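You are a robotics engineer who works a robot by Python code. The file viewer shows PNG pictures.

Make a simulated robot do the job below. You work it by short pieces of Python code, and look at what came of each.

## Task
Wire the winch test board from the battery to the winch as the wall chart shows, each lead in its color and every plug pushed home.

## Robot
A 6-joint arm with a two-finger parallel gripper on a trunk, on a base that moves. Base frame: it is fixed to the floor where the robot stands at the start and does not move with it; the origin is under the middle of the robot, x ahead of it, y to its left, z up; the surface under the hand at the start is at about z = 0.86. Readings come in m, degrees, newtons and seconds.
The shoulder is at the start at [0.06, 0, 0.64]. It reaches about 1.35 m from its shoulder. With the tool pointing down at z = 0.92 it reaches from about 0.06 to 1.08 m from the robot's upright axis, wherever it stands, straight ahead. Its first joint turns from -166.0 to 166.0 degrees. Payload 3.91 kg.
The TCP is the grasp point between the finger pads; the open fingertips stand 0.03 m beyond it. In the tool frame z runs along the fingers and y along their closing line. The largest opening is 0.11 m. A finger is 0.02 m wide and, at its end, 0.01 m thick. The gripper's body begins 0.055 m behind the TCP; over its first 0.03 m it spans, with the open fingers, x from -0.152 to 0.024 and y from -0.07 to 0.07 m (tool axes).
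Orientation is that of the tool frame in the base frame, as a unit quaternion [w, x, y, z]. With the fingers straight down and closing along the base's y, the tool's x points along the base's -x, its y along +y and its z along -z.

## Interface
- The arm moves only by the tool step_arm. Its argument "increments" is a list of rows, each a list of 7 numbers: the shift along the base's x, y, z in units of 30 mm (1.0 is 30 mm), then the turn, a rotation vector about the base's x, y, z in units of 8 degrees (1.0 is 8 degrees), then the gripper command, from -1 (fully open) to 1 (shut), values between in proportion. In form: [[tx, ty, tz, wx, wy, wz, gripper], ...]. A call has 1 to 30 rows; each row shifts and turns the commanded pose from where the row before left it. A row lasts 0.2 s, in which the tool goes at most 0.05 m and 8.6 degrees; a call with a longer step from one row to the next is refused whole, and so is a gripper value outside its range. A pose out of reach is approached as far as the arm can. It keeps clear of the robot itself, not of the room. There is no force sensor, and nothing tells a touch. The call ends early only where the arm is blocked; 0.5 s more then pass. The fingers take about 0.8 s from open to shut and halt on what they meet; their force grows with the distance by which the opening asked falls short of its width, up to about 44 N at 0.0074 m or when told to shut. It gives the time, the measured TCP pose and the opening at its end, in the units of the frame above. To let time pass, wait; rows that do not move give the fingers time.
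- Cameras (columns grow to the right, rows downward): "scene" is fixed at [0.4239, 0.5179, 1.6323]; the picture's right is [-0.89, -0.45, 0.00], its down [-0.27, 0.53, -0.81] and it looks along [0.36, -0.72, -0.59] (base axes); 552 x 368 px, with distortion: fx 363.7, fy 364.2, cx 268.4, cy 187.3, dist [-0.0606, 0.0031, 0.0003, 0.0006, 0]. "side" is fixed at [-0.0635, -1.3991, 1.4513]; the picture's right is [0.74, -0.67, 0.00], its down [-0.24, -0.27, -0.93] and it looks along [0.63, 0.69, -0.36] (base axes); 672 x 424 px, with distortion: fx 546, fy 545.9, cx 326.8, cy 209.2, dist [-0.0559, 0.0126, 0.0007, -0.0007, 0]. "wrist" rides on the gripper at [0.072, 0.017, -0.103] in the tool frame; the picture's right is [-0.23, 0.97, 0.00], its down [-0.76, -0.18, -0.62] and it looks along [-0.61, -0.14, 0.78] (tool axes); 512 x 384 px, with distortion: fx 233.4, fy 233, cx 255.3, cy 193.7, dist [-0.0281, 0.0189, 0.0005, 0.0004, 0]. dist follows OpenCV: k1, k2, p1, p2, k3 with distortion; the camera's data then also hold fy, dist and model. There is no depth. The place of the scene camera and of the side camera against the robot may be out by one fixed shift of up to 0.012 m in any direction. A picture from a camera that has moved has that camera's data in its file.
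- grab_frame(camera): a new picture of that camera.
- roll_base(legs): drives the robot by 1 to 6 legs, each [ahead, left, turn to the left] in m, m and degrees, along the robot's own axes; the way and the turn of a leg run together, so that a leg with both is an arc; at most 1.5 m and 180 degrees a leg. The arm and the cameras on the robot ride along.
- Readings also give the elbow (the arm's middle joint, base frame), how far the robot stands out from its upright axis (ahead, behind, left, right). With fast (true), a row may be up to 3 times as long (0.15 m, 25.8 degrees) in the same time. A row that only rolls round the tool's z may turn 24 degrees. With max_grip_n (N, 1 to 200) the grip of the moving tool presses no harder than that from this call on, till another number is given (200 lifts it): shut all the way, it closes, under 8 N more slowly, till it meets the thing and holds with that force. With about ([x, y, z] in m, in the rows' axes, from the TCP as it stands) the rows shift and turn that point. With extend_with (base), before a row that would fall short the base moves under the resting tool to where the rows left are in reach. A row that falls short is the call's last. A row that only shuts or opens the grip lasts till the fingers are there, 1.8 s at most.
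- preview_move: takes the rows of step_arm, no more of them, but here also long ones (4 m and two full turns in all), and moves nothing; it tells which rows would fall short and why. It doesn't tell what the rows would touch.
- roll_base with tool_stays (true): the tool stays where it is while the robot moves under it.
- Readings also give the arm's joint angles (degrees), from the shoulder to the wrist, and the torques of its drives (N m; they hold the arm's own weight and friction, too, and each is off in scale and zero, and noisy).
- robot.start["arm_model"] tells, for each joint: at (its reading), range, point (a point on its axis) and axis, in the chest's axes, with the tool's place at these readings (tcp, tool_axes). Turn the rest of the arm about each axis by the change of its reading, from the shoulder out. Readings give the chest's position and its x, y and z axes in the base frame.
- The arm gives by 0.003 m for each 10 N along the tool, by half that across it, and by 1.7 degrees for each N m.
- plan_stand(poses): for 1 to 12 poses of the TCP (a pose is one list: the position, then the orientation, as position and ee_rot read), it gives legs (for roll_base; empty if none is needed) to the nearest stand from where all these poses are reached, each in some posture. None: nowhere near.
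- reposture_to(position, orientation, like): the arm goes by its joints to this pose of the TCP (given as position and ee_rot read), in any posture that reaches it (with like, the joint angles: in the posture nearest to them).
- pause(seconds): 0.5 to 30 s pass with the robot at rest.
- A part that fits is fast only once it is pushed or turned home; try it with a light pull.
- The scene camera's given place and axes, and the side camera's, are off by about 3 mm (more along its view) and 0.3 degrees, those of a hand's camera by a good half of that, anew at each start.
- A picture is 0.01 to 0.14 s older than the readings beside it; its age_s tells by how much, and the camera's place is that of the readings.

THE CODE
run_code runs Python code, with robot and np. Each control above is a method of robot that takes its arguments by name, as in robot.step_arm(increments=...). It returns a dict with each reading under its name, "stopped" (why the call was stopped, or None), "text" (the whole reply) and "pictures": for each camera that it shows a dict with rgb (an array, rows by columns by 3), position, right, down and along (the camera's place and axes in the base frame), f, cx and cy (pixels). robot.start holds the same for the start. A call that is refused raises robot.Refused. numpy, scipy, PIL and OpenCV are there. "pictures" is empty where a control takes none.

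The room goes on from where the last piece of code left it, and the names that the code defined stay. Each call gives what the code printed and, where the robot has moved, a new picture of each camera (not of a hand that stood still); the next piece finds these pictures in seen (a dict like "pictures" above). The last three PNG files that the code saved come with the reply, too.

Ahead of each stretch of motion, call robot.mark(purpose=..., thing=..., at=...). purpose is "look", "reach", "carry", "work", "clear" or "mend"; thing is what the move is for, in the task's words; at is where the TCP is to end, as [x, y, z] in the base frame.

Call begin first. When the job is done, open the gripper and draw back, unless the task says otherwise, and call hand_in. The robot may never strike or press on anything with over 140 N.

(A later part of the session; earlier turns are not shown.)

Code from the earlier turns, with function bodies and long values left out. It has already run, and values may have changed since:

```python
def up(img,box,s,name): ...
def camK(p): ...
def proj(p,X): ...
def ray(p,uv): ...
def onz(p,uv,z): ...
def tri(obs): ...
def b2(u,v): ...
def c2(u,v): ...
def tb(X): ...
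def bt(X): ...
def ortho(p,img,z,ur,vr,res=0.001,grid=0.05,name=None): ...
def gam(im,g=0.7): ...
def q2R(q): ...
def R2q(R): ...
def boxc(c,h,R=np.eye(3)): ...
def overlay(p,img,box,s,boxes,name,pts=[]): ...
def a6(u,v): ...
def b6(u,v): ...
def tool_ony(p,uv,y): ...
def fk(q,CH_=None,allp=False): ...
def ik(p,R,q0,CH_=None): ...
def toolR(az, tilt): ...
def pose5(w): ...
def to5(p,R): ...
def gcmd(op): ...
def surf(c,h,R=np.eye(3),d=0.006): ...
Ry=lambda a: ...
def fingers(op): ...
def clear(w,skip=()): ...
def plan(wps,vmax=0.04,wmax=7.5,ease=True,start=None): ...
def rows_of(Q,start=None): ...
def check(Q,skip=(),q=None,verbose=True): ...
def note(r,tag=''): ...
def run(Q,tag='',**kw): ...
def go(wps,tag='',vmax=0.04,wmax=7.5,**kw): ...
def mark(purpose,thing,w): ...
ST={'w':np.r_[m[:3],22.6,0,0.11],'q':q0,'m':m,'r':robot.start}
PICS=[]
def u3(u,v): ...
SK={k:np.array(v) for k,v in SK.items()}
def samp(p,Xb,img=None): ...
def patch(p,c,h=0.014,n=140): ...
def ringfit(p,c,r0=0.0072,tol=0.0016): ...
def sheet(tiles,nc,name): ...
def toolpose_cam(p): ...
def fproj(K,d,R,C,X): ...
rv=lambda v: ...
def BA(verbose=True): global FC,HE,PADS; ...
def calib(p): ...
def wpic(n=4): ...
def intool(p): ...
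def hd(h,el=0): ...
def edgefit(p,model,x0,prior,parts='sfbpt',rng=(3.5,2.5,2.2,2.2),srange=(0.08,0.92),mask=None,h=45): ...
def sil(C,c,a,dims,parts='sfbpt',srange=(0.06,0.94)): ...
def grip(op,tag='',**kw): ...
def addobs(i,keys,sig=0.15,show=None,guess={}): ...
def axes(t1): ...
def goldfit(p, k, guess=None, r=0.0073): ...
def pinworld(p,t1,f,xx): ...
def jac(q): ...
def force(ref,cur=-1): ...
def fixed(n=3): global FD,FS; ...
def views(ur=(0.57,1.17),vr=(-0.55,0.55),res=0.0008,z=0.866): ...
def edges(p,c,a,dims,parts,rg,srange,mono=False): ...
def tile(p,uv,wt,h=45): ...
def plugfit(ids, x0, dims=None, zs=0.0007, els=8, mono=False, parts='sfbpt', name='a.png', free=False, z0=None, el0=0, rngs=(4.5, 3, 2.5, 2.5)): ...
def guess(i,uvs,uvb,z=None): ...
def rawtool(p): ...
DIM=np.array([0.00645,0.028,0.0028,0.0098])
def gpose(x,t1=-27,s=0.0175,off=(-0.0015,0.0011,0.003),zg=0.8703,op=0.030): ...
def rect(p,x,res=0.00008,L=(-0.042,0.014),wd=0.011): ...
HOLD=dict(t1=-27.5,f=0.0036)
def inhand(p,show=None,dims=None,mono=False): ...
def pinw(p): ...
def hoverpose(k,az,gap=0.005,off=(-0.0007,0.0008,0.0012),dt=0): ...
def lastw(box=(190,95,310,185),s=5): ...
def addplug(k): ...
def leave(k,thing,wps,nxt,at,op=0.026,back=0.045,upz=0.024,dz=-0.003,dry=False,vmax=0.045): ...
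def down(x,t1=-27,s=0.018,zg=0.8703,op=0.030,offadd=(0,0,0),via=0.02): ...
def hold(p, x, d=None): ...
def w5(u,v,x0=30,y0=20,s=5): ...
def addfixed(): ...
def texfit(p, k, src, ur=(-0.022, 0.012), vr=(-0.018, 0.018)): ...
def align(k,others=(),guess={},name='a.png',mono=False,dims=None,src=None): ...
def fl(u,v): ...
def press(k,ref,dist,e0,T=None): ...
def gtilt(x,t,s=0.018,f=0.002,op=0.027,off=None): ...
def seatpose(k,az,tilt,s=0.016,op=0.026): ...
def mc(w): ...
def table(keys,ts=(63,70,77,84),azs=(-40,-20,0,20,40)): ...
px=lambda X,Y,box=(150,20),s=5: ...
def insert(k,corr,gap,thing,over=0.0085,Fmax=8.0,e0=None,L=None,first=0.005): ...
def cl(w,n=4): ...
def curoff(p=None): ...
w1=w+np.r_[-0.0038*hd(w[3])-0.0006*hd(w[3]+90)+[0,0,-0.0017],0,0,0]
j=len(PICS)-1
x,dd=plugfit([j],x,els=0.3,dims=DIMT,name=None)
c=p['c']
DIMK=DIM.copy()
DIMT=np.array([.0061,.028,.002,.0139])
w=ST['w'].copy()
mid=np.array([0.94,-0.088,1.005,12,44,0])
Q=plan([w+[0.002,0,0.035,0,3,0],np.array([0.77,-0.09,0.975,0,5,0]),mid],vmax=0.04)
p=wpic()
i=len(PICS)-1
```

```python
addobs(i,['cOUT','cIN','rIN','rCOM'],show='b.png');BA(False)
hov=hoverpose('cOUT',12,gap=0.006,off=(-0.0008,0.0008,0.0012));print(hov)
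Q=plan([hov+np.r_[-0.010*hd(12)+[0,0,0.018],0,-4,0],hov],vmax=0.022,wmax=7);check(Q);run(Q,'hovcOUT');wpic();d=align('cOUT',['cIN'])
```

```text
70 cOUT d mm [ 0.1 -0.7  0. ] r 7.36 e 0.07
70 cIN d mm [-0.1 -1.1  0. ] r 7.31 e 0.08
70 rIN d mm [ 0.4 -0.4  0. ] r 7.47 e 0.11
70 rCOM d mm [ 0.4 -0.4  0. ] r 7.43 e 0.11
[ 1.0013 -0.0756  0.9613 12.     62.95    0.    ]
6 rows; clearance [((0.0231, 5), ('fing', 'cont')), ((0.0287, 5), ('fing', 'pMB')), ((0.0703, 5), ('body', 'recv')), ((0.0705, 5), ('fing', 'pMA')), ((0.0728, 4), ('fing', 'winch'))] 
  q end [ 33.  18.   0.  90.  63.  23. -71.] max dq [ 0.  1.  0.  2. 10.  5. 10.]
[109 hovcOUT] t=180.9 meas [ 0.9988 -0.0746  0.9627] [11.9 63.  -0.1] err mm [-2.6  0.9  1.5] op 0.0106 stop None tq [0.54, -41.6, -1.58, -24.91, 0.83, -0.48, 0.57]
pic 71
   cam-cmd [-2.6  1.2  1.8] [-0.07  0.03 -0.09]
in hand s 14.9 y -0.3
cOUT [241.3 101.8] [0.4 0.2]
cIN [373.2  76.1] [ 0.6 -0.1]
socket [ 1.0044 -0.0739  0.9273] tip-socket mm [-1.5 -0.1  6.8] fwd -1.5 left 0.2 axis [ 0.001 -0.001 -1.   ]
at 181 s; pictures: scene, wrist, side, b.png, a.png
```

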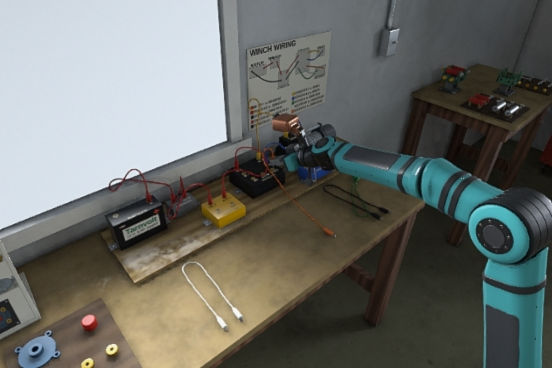

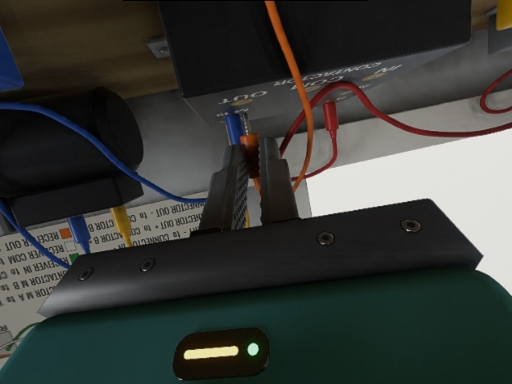

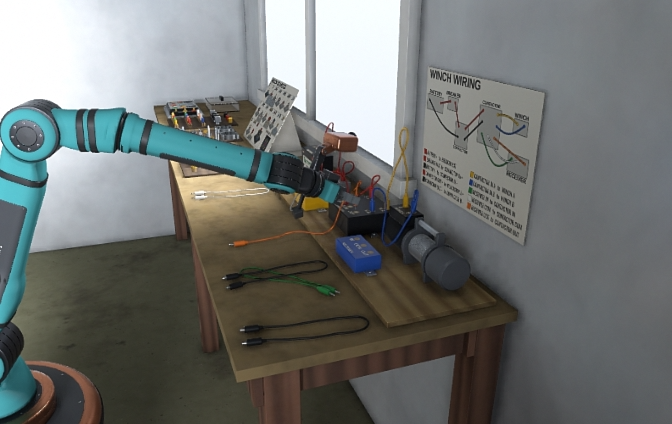

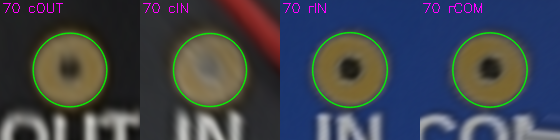

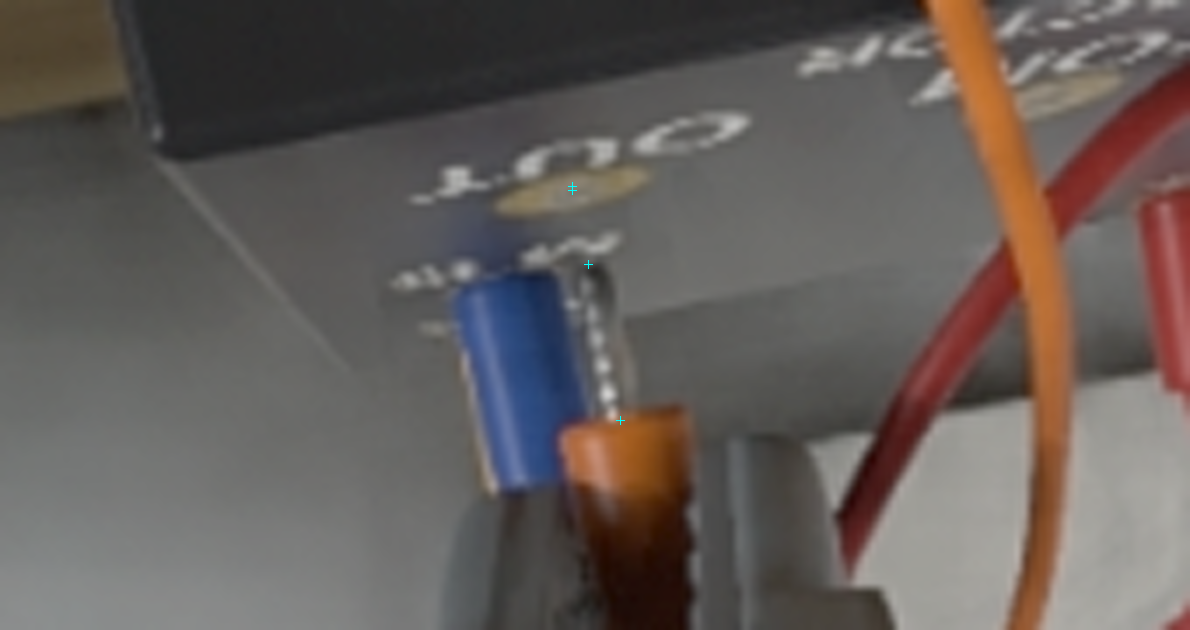

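```python
HOLD['s']=0.0152
ok=insert('cOUT',(0.0005,-0.0002),0.0068,'orange plug into contactor OUT',first=0.006,Fmax=7.5);print(ok)
```

```text
[110 enter cOUT] t=181.9 meas [ 1.0006 -0.0743  0.9501] [12. 63.  0.] err mm [-1.2  1.5  1.7] op 0.0106 stop None tq [1.71, -39.17, -1.68, -21.71, 0.55, -0.37, 0.44]
   F [2.8 1.  3.5] dz -0.1 pin in by pose 6.3
[111 press cOUT] t=183.2 meas [ 1.0007 -0.074   0.9429] [12.  64.3  0. ] err mm [-1.1  1.7 10.8] op 0.0106 stop None tq [2.77, -22.49, -0.91, -7.91, -1.33, 0.04, 0.6]
   F [ 5.5  2.  21.9]
   shoulder gap by pose 0.3 mm
[112 pull cOUT] t=183.9 meas [ 1.001  -0.0748  0.9423] [12.2 62.5  0.3] err mm [-0.8  1.  -2.9] op 0.0106 stop None tq [2.96, -47.19, -1.14, -28.05, 1.03, -1.6, 0.45]
   F [ 1.8  2.7 -5.3] rose -0.6 mm
True
at 184 s; pictures: scene, wrist, side, a.png
```

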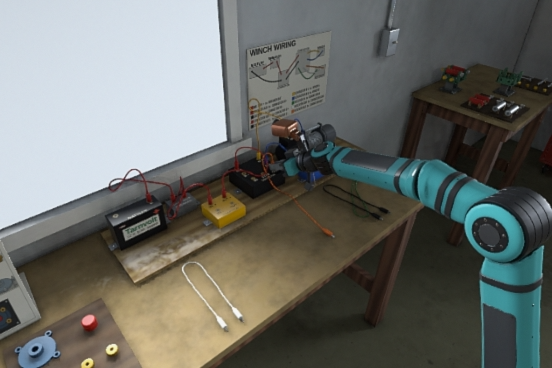

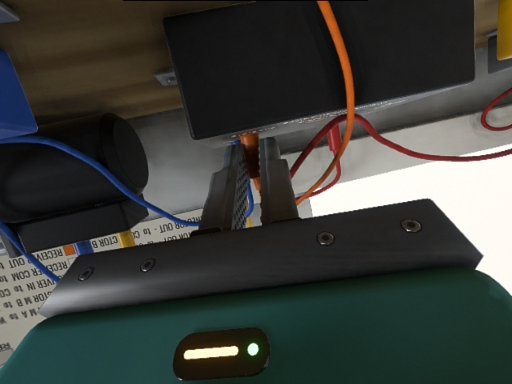

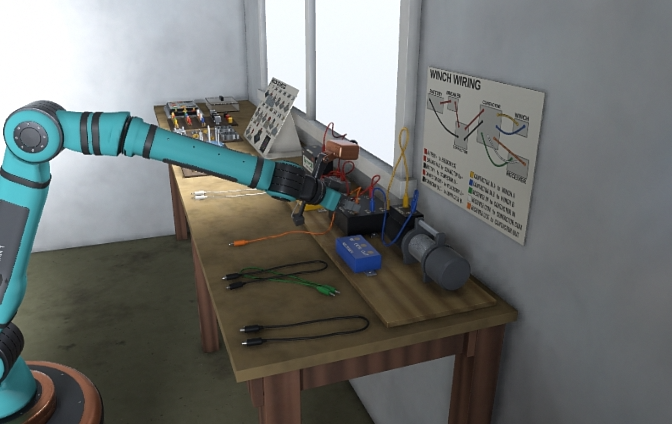

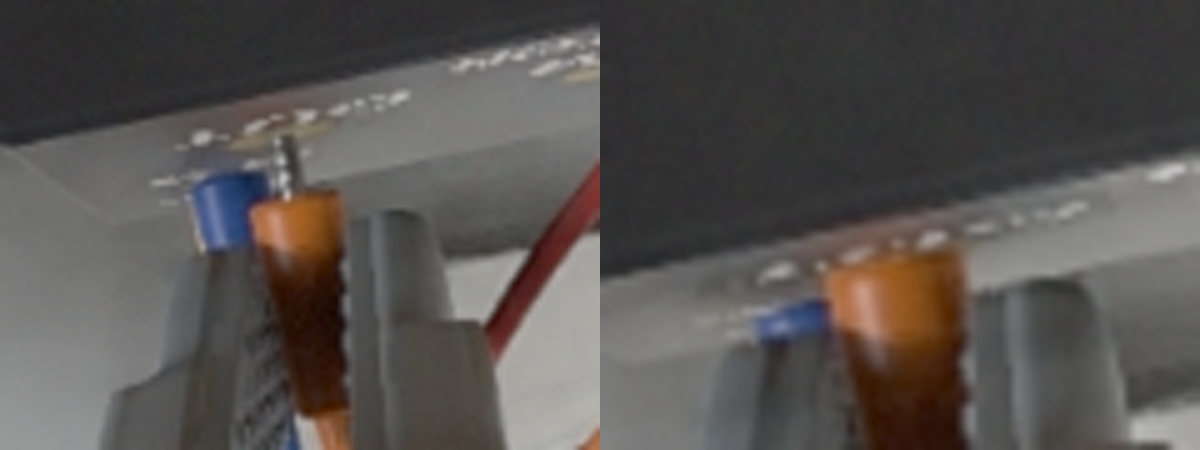

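```python
views((0.60,1.02),(-0.30,0.15),0.0005)
```

```text
at 184 s; pictures: a.png, b.png
```

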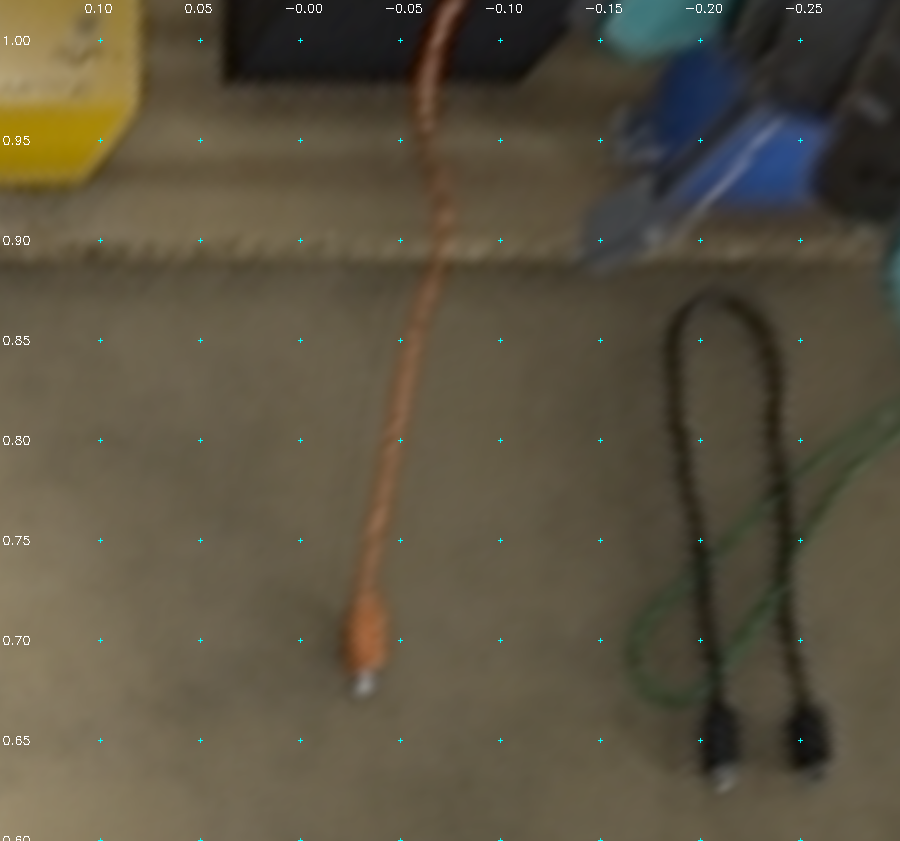

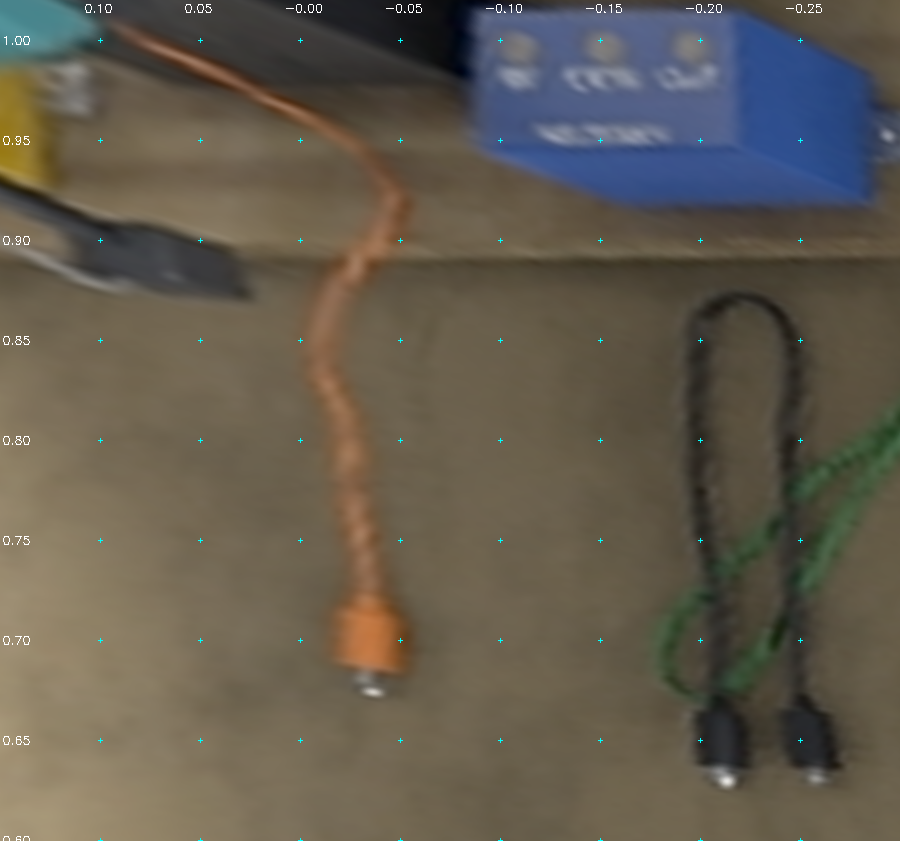

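```python
view=np.array([0.704,-0.033,0.935,-2,-8,0.028])
wps=[np.array([0.86,-0.08,1.01,8,38,0.028]),np.array([0.74,-0.045,0.98,0,6,0.028]),view]
leave('cOUT','orange plug in contactor OUT',wps,'orange lead tail plug',np.array([0.704,-0.033,0.8703,-2,-27,0.028]),op=0.024,dz=-0.003,upz=0.028,vmax=0.042)
p=wpic();up(gam(p['rgb']),(150,20,370,185),5,'a.png')
```

```text
13 rows; clearance [((0.0041, 0), ('fing', 'pcOUT')), ((0.0138, 0), ('fing', 'cont')), ((0.0427, 0), ('fing', 'pMB')), ((0.0608, 0), ('body', 'recv')), ((0.0687, 12), ('fing', 'table'))] 
  q end [27.  9.  0. 92. -0. 87. -3.] max dq [ 1.  3.  0.  2. 15.  7. 15.]
[113 open] t=184.7 meas [ 1.0013 -0.075   0.9437] [11.5 62.7 -0.1] err mm [-0.5  0.8  1.6] op 0.0247 stop None tq [0.99, -43.19, -1.3, -22.93, 0.87, -0.54, 0.42]
[114 view] t=187.9 meas [ 0.7037 -0.0307  0.9365] [-2.4 -8.3 -0.2] err mm [-0.3  2.3  1.5] op 0.0284 stop None tq [0.73, -31.22, -1.42, -23.88, 0.39, 0.07, 0.41]
pic 72
   cam-cmd [-0.8  1.6  2. ] [-0.34 -0.3  -0.23]
at 188 s; pictures: scene, wrist, side, a.png
```

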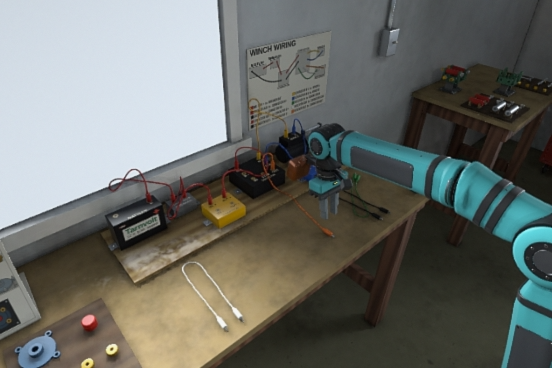

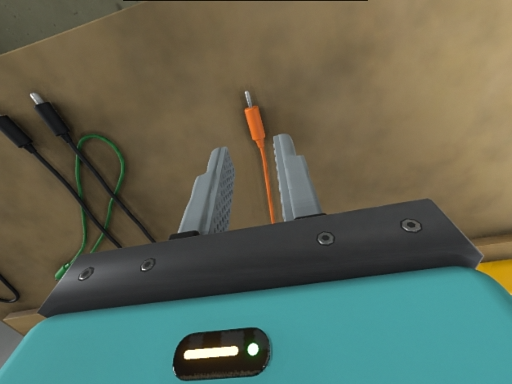

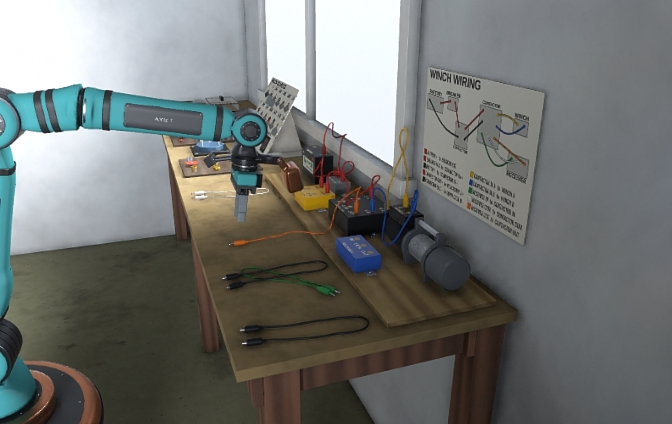

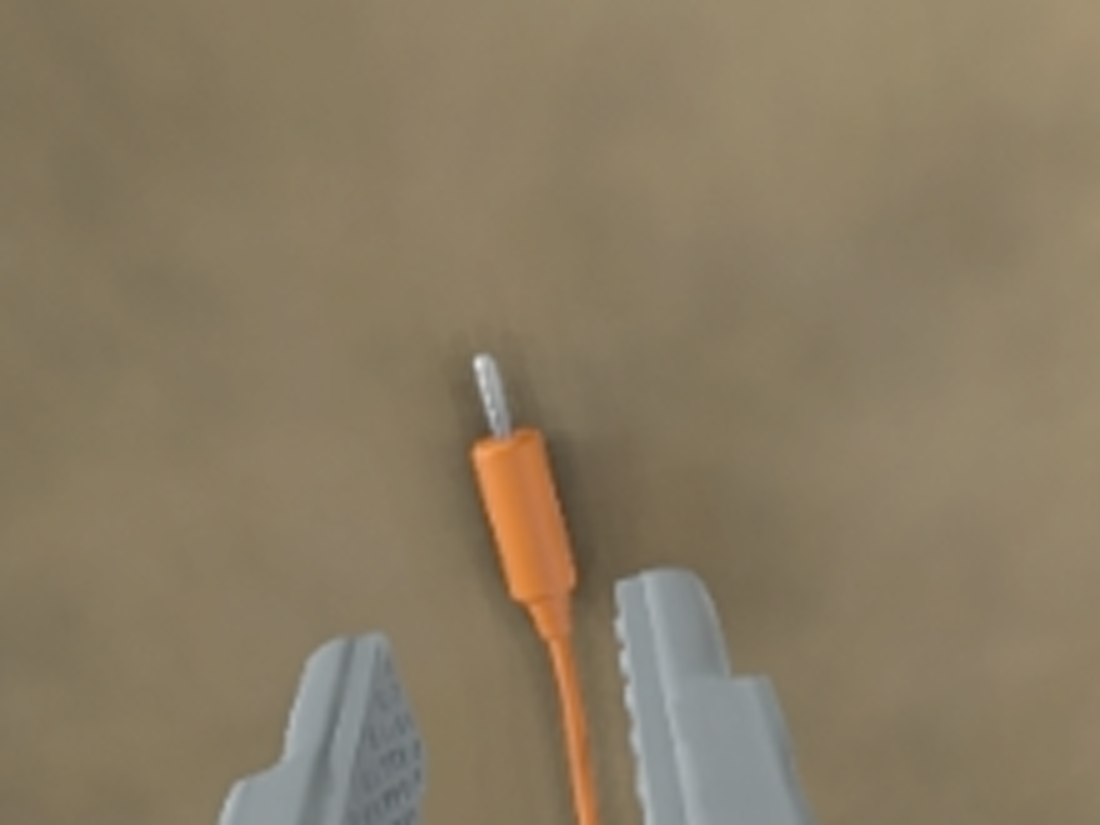

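```python
i=72;fixed();iS,iD=addfixed()
x1,dd=plugfit([i],guess(i,px(507,438),px(545,592)),els=0.3,name=None);print(x1)
x,dd=plugfit([i,iS,iD],x1,els=6,el0=-2,name='a.png');print(x)
print(cl(gpose(x1,-26,0.018,np.zeros(3),0.8703,0.028)))
```

```text
plug [ 0.6848 -0.0318  0.8657] head 179.7 el -0.0 sd [0.5 0.5 0.8 0.3 0.3] dims [ 6.05 27.6   2.   14.01] d [ 0.  -0.  -0.2] res 0.07
[  0.6848  -0.0318   0.8657 179.6874  -0.0019]
plug [ 0.6863 -0.0324  0.8655] head 179.5 el 1.1 sd [0.5 0.6 0.6 0.3 0.9] dims [ 6.17 27.39  2.02 14.1 ] d [-1.3  0.6 -0.3  0.4 -0.2  0.7  0.2 -0.2 -0.4] res 0.13
[  0.6863  -0.0324   0.8655 179.4944   1.0531]
[(1, 'fing', 'table'), (24, 'brk', 'table'), (36, 'brk', 'board'), (72, 'body', 'table')]
at 188 s; pictures: a.png
```

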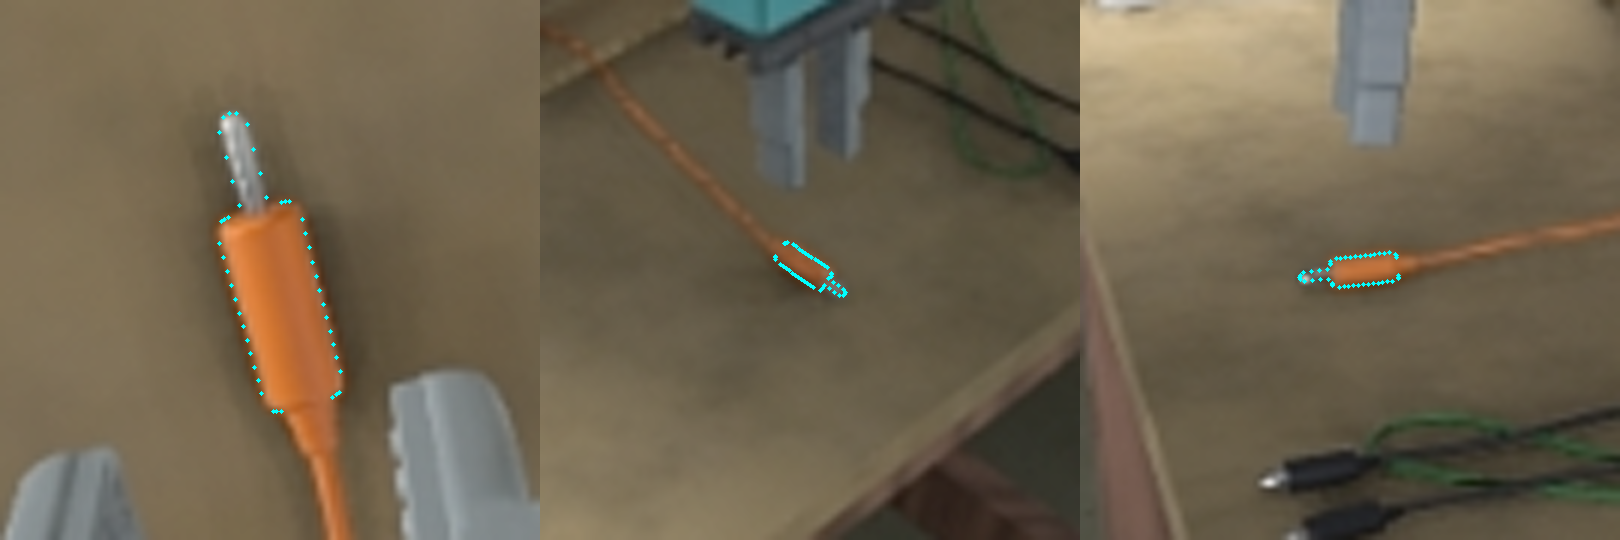

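```python
p=down(x1,t1=-27,s=0.0175,op=0.028,zg=0.8702);j=len(PICS)-1
x,dd=plugfit([72,j],x1,els=0.3);hold(p,x,dd[1]*[1,1,0])
table(['rOUT','rCOM','rIN'],ts=(63,68),azs=(-45,-30,-15,0,15))
```

```text
grasp cmd [  0.7031  -0.0335   0.8682  -0.3126 -27.       0.028 ]
5 rows; clearance [((-0.0008, 4), ('fing', 'table')), ((0.0193, 4), ('brk', 'table')), ((0.0319, 4), ('brk', 'board')), ((0.0685, 4), ('body', 'table')), ((0.0775, 3), ('brk', 'cont'))] 
  q end [27. 17.  0. 90. -2. 99. -4.] max dq [0. 2. 0. 1. 0. 4. 1.]
[115 at] t=189.4 meas [ 0.7022 -0.0342  0.8687] [ -0.3 -26.9  -0. ] err mm [-0.9 -0.6  0.5] op 0.0284 stop None tq [0.38, -39.37, -0.63, -21.21, 0.28, 0.53, 0.57]
pic 75
   cam-cmd [-0.7  0.4  1.2] [0.06 0.09 0.03]
plug [ 0.685  -0.032   0.8659] head 180.0 el 0.0 sd [0.4 0.4 0.7 0.2 0.3] dims [ 6.05 27.82  1.98 14.04] d [-0.3  0.1 -0.6  0.3 -0.1  0.4] res 0.1
hold t1 -26.9 f 3.5 s 17.2 y 0.9 yaw -0.3
rOUT
  t 63 -45:  32 body/recv | -30:  32 body/recv | -15:  35 cam/table | 0:  35 cam/table | 15:  35 cam/table
  t 68 -45:  19 cam/table | -30:  19 cam/table | -15:  19 cam/table | 0:  19 cam/table | 15:  19 cam/table
rCOM
  t 63 -45:  33 body/recv | -30:  35 cam/table | -15:  35 cam/table | 0:  35 cam/table | 15:  35 cam/table
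  t 68 -45:  19 cam/table | -30:  19 cam/table | -15:  19 cam/table | 0:  19 cam/table | 15:  19 cam/table
rIN
  t 63 -45:  31 body/cont | -30:  35 cam/table | -15:  35 cam/table | 0:  35 cam/table | 15:  35 cam/table
  t 68 -45:  19 cam/table | -30:  19 cam/table | -15:  19 cam/table | 0:  19 cam/table | 15:  19 cam/table
at 189 s; pictures: scene, wrist, side, a.png
```

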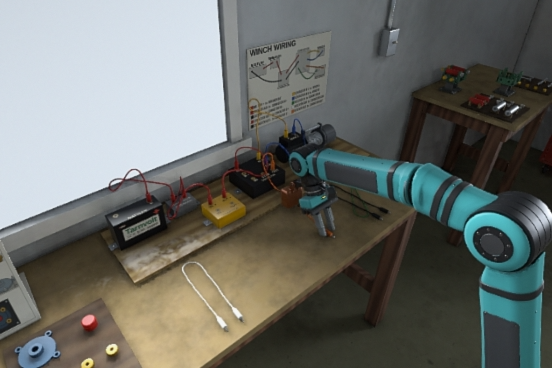

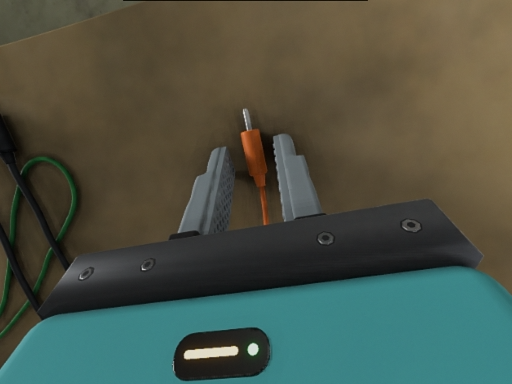

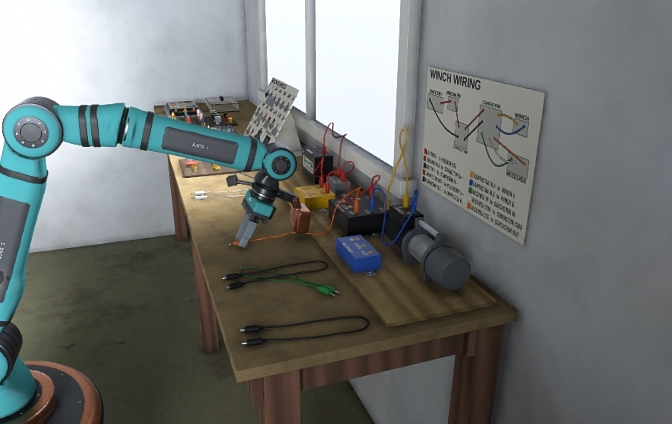

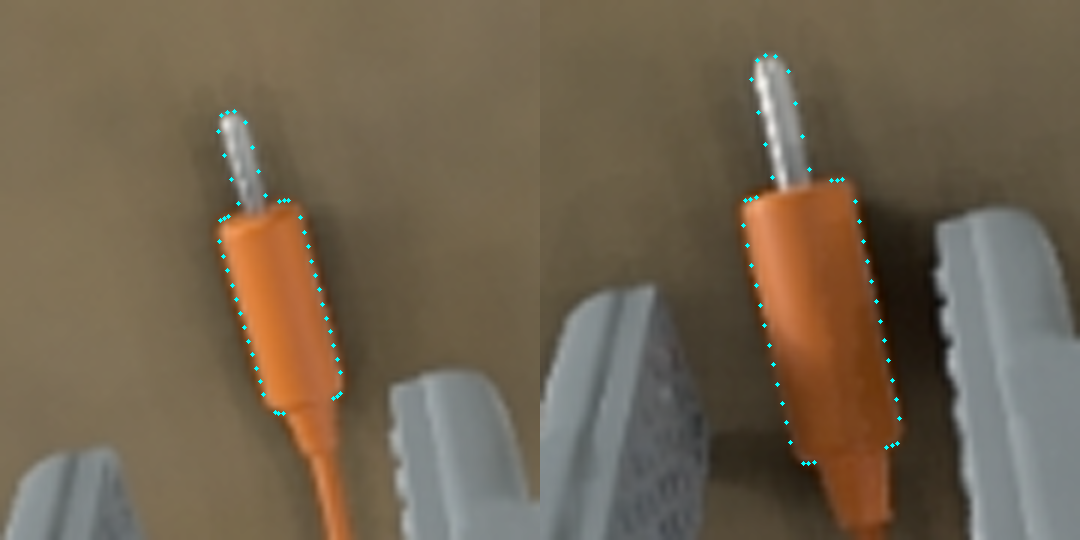

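```python
grip(0,'close');HOLD['f']=0.0036
w=ST['w'].copy();mid=np.array([0.893,-0.278,0.988,0,44,0])
Q=plan([w+[0.002,-0.004,0.035,0,3,0],np.array([0.735,-0.12,0.975,0,-2,0]),np.array([0.81,-0.26,1.015,0,26,0]),mid],vmax=0.04);check(Q)
mark('carry','orange lead plug to receiver OUT',seatpose('rOUT',0,63));run(Q,'midrOUT');p=wpic();i=len(PICS)-1
inhand(p)
overlay(p,gam(p['rgb']),(120,10,380,205),4.5,[],'a.png',[bt(SK[k]) for k in('rIN','rCOM','rOUT')])
```

```text
[116 close] t=190.0 meas [ 0.7027 -0.034   0.8687] [ -0.3 -27.    0.1] err mm [-0.5 -0.5  0.6] op 0.0105 stop None tq [0.59, -39.51, -1.23, -22.15, 0.39, 0.39, 0.56]
13 rows; clearance [((0.0158, 0), ('fing', 'table')), ((0.0387, 0), ('brk', 'table')), ((0.0461, 0), ('brk', 'board')), ((0.074, 12), ('fing', 'recv')), ((0.0776, 0), ('brk', 'cont'))] 
  q end [ 46.  15.   0.  85.  25.  41. -37.] max dq [3. 2. 0. 2. 5. 8. 4.]
[117 midrOUT] t=193.6 meas [ 0.8912 -0.2771  0.989 ] [-0.1 44.1 -0. ] err mm [-1.8  0.9  1. ] op 0.0105 stop None tq [-0.51, -40.39, -1.03, -24.06, 0.7, -0.9, 0.47]
pic 76
   cam-cmd [-1.9  0.   0.9] [-0.04  0.13 -0.08]
in hand s 17.4 y -0.3
at 194 s; pictures: scene, wrist, side, a.png
```

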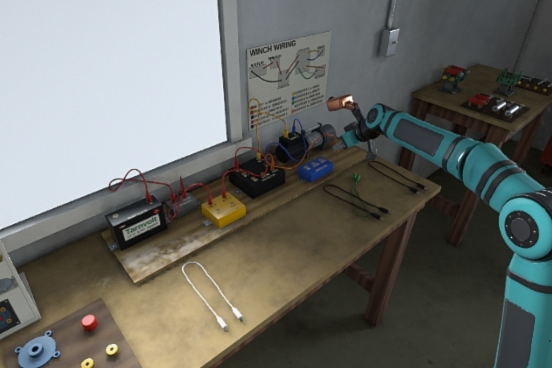

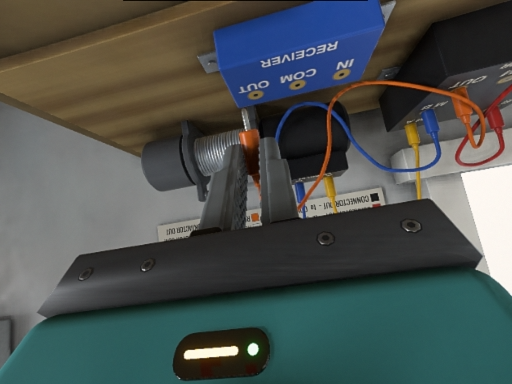

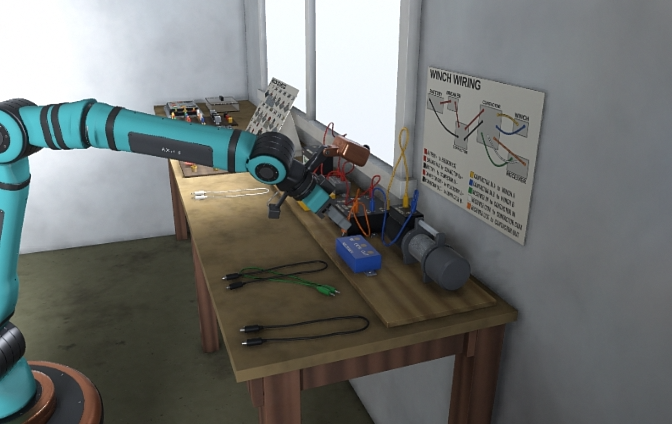

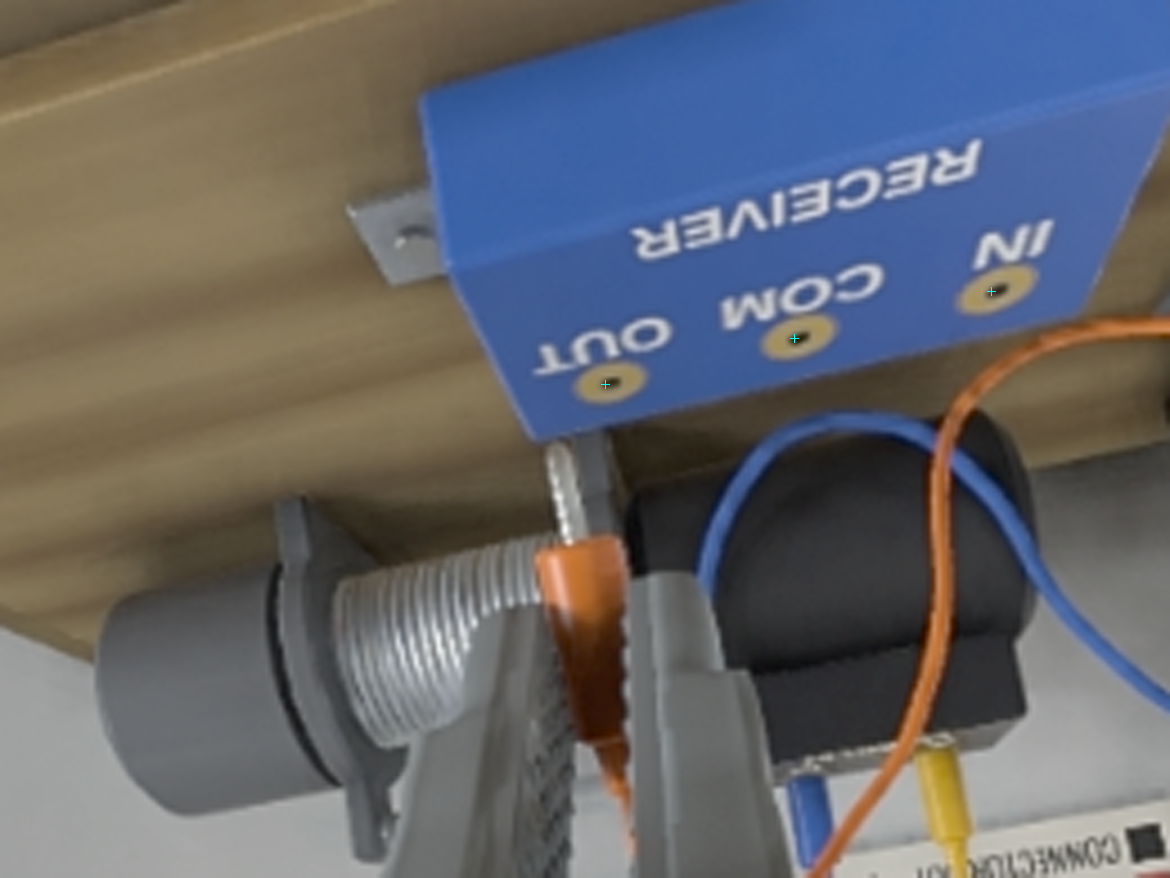

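```python
addobs(i,['rOUT','rCOM','rIN']);BA(False)
hov=hoverpose('rOUT',0,gap=0.006,off=(-0.0012,0.0012,0.0014));print(hov)
Q=plan([hov+np.r_[-0.008*hd(0)+[0,0,0.02],0,-4,0],hov],vmax=0.022,wmax=7);check(Q);run(Q,'hovrOUT');wpic();d=align('rOUT',['rCOM'])
```

```text
76 rOUT d mm [0.  1.1 0. ] r 7.4 e 0.06
76 rCOM d mm [0.  0.9 0. ] r 7.45 e 0.1
76 rIN d mm [0.1 1.2 0. ] r 7.42 e 0.07
[ 0.9551 -0.2761  0.9442  0.     63.1268  0.    ]
6 rows; clearance [((0.026, 5), ('fing', 'recv')), ((0.0548, 5), ('cam', 'table')), ((0.061, 5), ('fing', 'board')), ((0.065, 5), ('body', 'recv')), ((0.0679, 4), ('fing', 'winch'))] 
  q end [ 46.  18.   0.  92.  67.  22. -77.] max dq [ 0.  1.  0.  2. 11.  5. 11.]
[118 hovrOUT] t=195.5 meas [ 0.9546 -0.2738  0.9448] [ 0.2 62.7  0. ] err mm [-0.5  2.3  0.6] op 0.0105 stop None tq [0.65, -41.85, -0.39, -24.02, 0.76, -0.29, 0.55]
pic 77
   cam-cmd [-1.1  1.7  1.2] [ 0.14 -0.38 -0.02]
in hand s 17.5 y 0.0
rOUT [239.6  98.6] [-0.2 -0.3]
rCOM [304.8  82.8] [-0.  -0.4]
socket [ 0.9575 -0.2752  0.9082] tip-socket mm [-0.1  0.8  5.9] fwd -0.1 left 0.8 axis [-0.007 -0.    -1.   ]
at 196 s; pictures: scene, wrist, side, a.png
```

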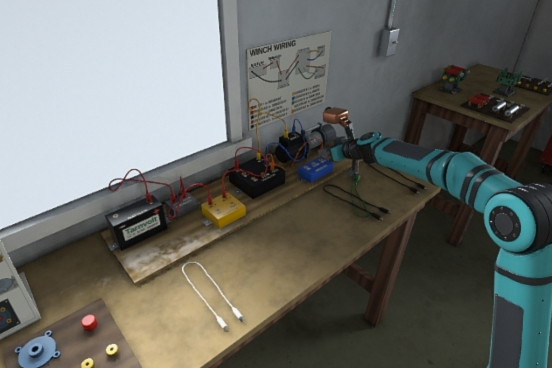

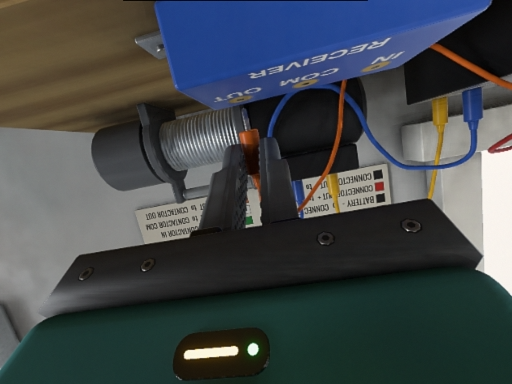

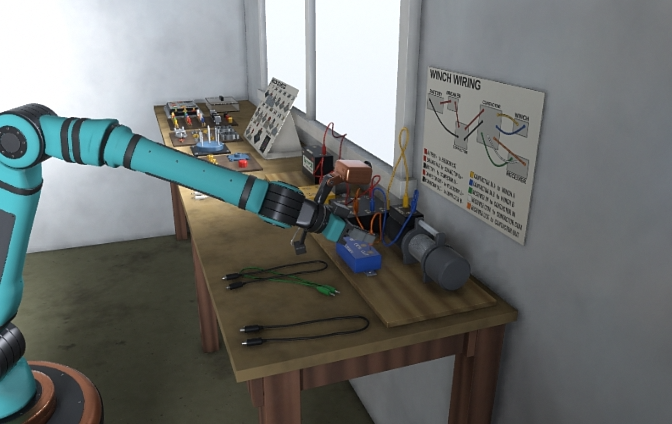

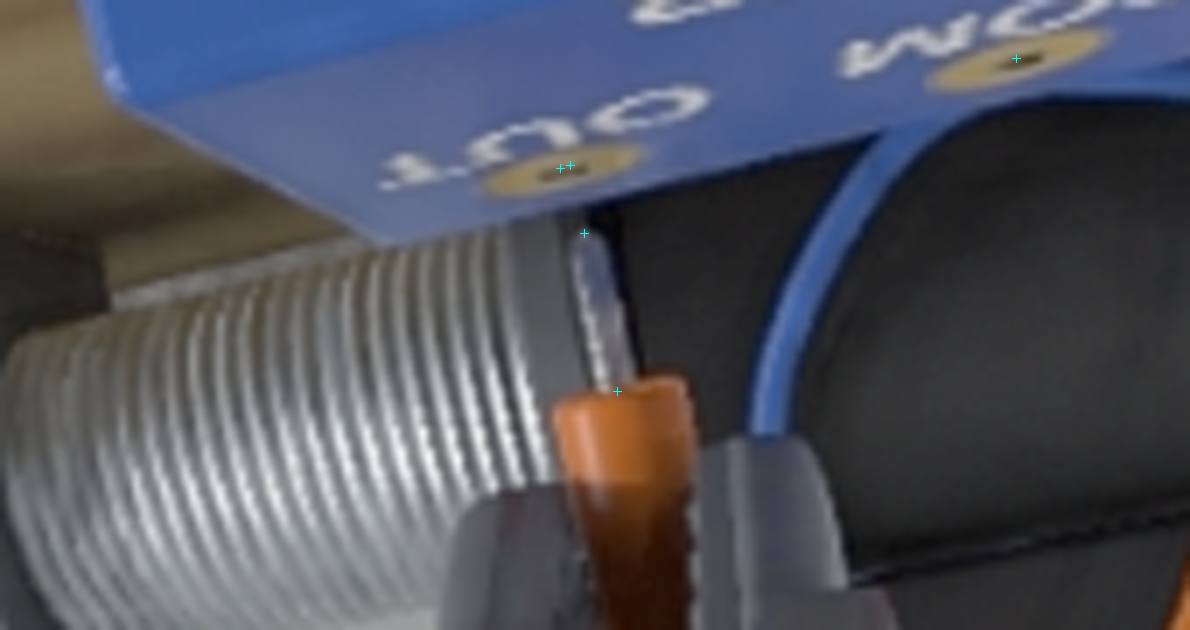

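```python
ok=insert('rOUT',(0.0,-0.0004),0.006,'orange plug into receiver OUT',first=0.006,Fmax=7.5);print(ok)
```

```text
[119 enter rOUT] t=196.7 meas [ 0.9553 -0.2744  0.9355] [-0.1 63.2 -0.3] err mm [0.2 2.1 3.3] op 0.0105 stop None tq [-0.58, -39.53, -1.35, -20.48, -0.07, 0.34, 1.05]
   F [ 3.3 -2.3  3.7] dz 2.1 pin in by pose 4.1
[120 press rOUT] t=197.6 meas [ 0.9542 -0.275   0.9249] [-0.2 63.9 -0.2] err mm [-0.8  1.5  9.1] op 0.0105 stop None tq [0.1, -24.62, -1.26, -9.02, -0.8, 0.51, 0.52]
   F [ 3.5 -1.7 19.5]
   shoulder gap by pose -0.8 mm
[121 pull rOUT] t=198.4 meas [ 0.9549 -0.2744  0.9246] [ 0.1 62.6 -0.1] err mm [-0.2  2.1 -3.1] op 0.0105 stop None tq [0.58, -50.06, -1.38, -28.71, 1.48, -0.27, 0.52]
   F [ 2.9 -1.1 -7.8] rose -0.3 mm
True
at 198 s; pictures: scene, wrist, side, a.png
```

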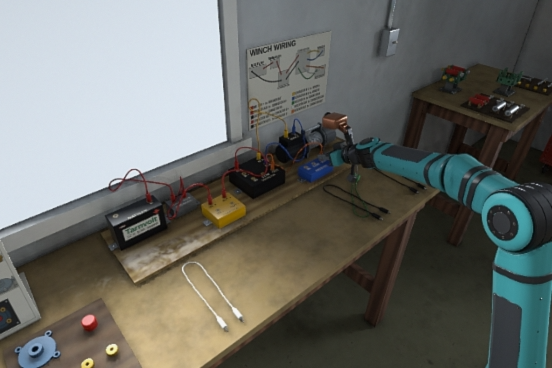

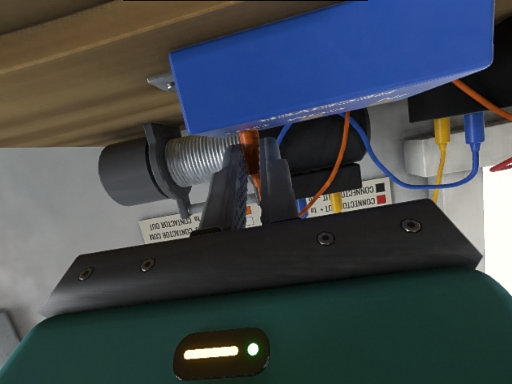

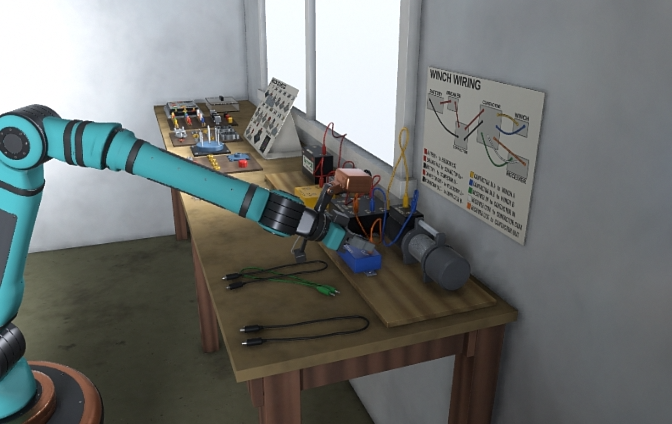

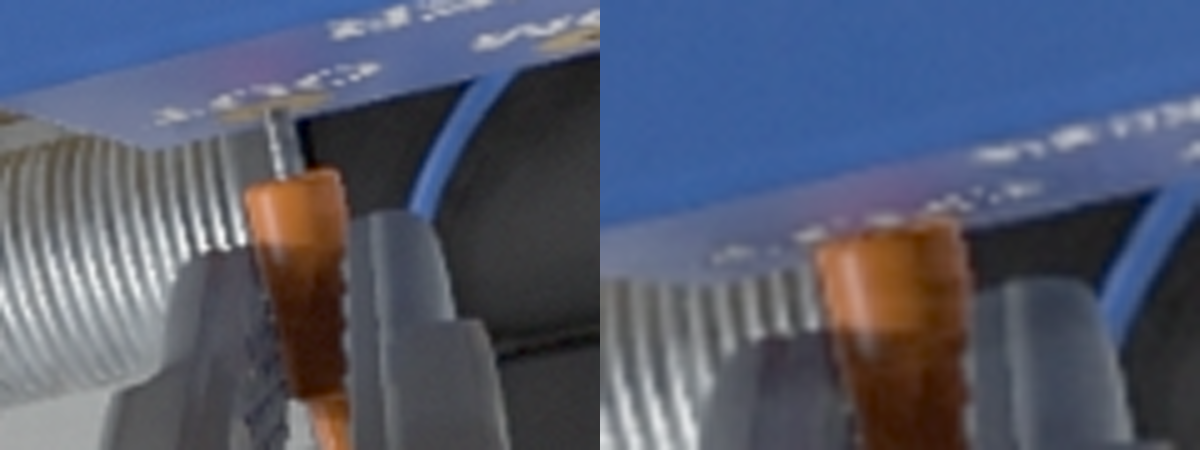

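```python
DIM[:]=DIMK
view=np.array([0.66,-0.215,0.935,4,-8,0.024])
wps=[np.array([0.81,-0.265,0.995,0,38,0.024]),np.array([0.695,-0.228,0.975,3,6,0.024]),view]
leave('rOUT','orange plug in receiver OUT',wps,'black lead plug',np.array([0.655,-0.21,0.8703,4,-27,0.024]),op=0.024,dz=-0.003,upz=0.028,vmax=0.042)
p=wpic();up(gam(p['rgb'],0.7),(150,20,370,185),5,'a.png')
```

```text
13 rows; clearance [((0.0044, 0), ('fing', 'prOUT')), ((0.0162, 0), ('fing', 'recv')), ((0.0458, 0), ('cam', 'table')), ((0.0512, 0), ('fing', 'board')), ((0.0687, 12), ('fing', 'table'))] 
  q end [ 43.   8.   0.  92.  -3.  86. -24.] max dq [ 1.  3.  0.  2. 15.  7. 14.]
[122 open] t=199.3 meas [ 0.9547 -0.2747  0.9245] [-0.2 63.1 -0.1] err mm [-0.4  1.9 -0.2] op 0.0244 stop None tq [1.09, -42.79, -1.11, -23.22, 0.88, -0.32, 0.41]
[123 view] t=202.4 meas [ 0.6584 -0.2123  0.9356] [ 3.9 -8.  -0.2] err mm [-1.6  2.7  0.6] op 0.0244 stop None tq [0.52, -31.72, -1.35, -23.13, 0.37, 0.16, 0.5]
pic 78
   cam-cmd [-1.3  1.8  1.8] [-0.11  0.07 -0.13]
at 202 s; pictures: scene, wrist, side, a.png
```

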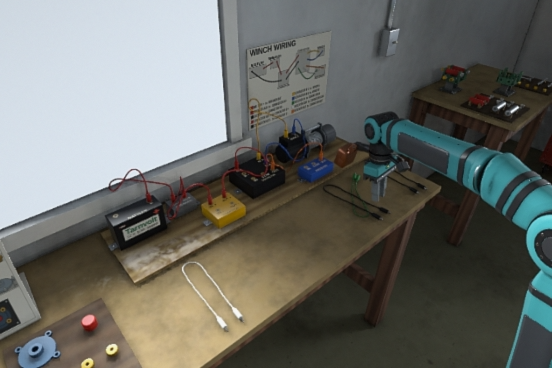

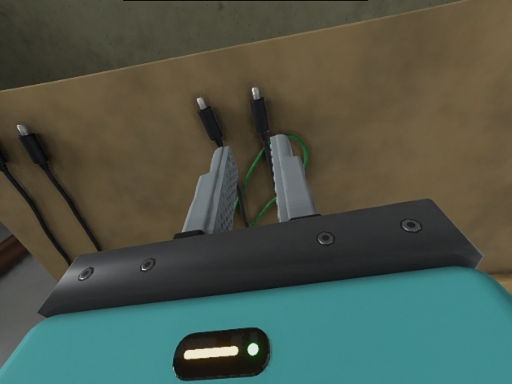

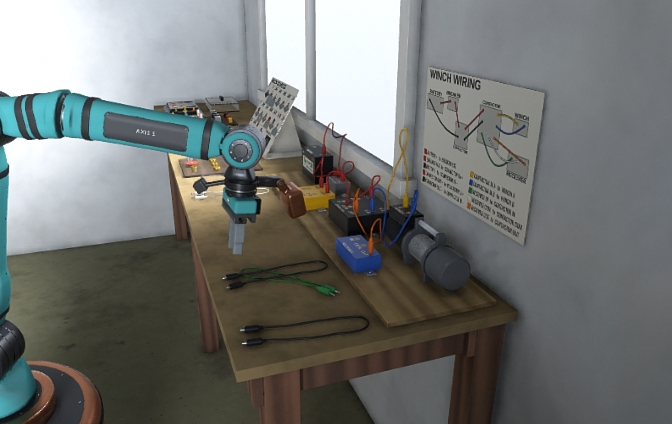

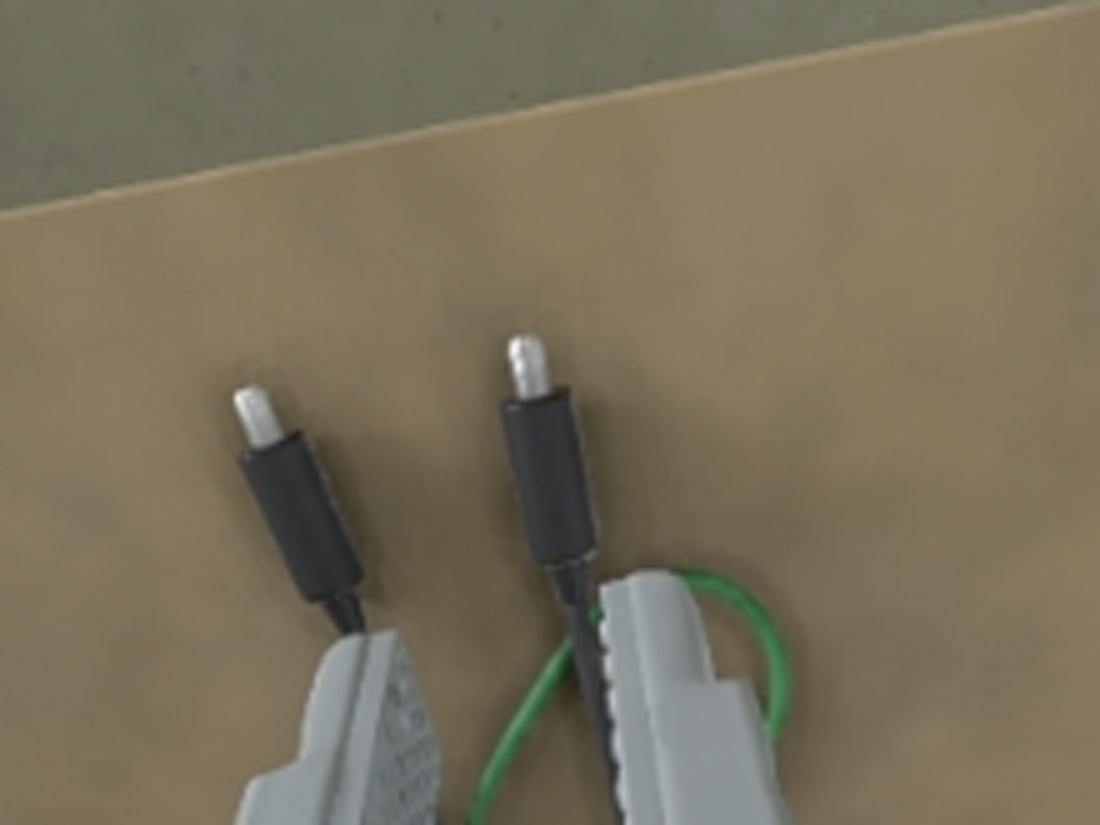

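```python
i=78
x1,dd=plugfit([i],guess(i,px(535,397),px(563,560)),els=0.3,mono=True,name='a.png');print(x1)
a=hd(x1[3]+180);b=hd(x1[3]+270)
for X,Y in((595,612),(640,583),(690,578),(740,600),(560,660)):
    q=tb(onz(p,px(X,Y),0.862));print('green: behind shoulder %.1f left %.1f'%((q-x1[:3])@a*1e3,(q-x1[:3])@b*1e3))
```

```text
plug [ 0.6348 -0.2094  0.8656] head -176.8 el 0.0 sd [0.5 0.5 0.9 0.4 0.3] dims [ 5.99 26.87  2.88  9.75] d [-0.  -0.  -0.2] res 0.1
[   0.6348   -0.2094    0.8656 -176.8358    0.0007]
green: behind shoulder 40.3 left 3.1
green: behind shoulder 36.6 left 12.3
green: behind shoulder 37.5 left 21.4
green: behind shoulder 43.5 left 29.9
green: behind shoulder 48.3 left -5.2
at 202 s; pictures: a.png
```

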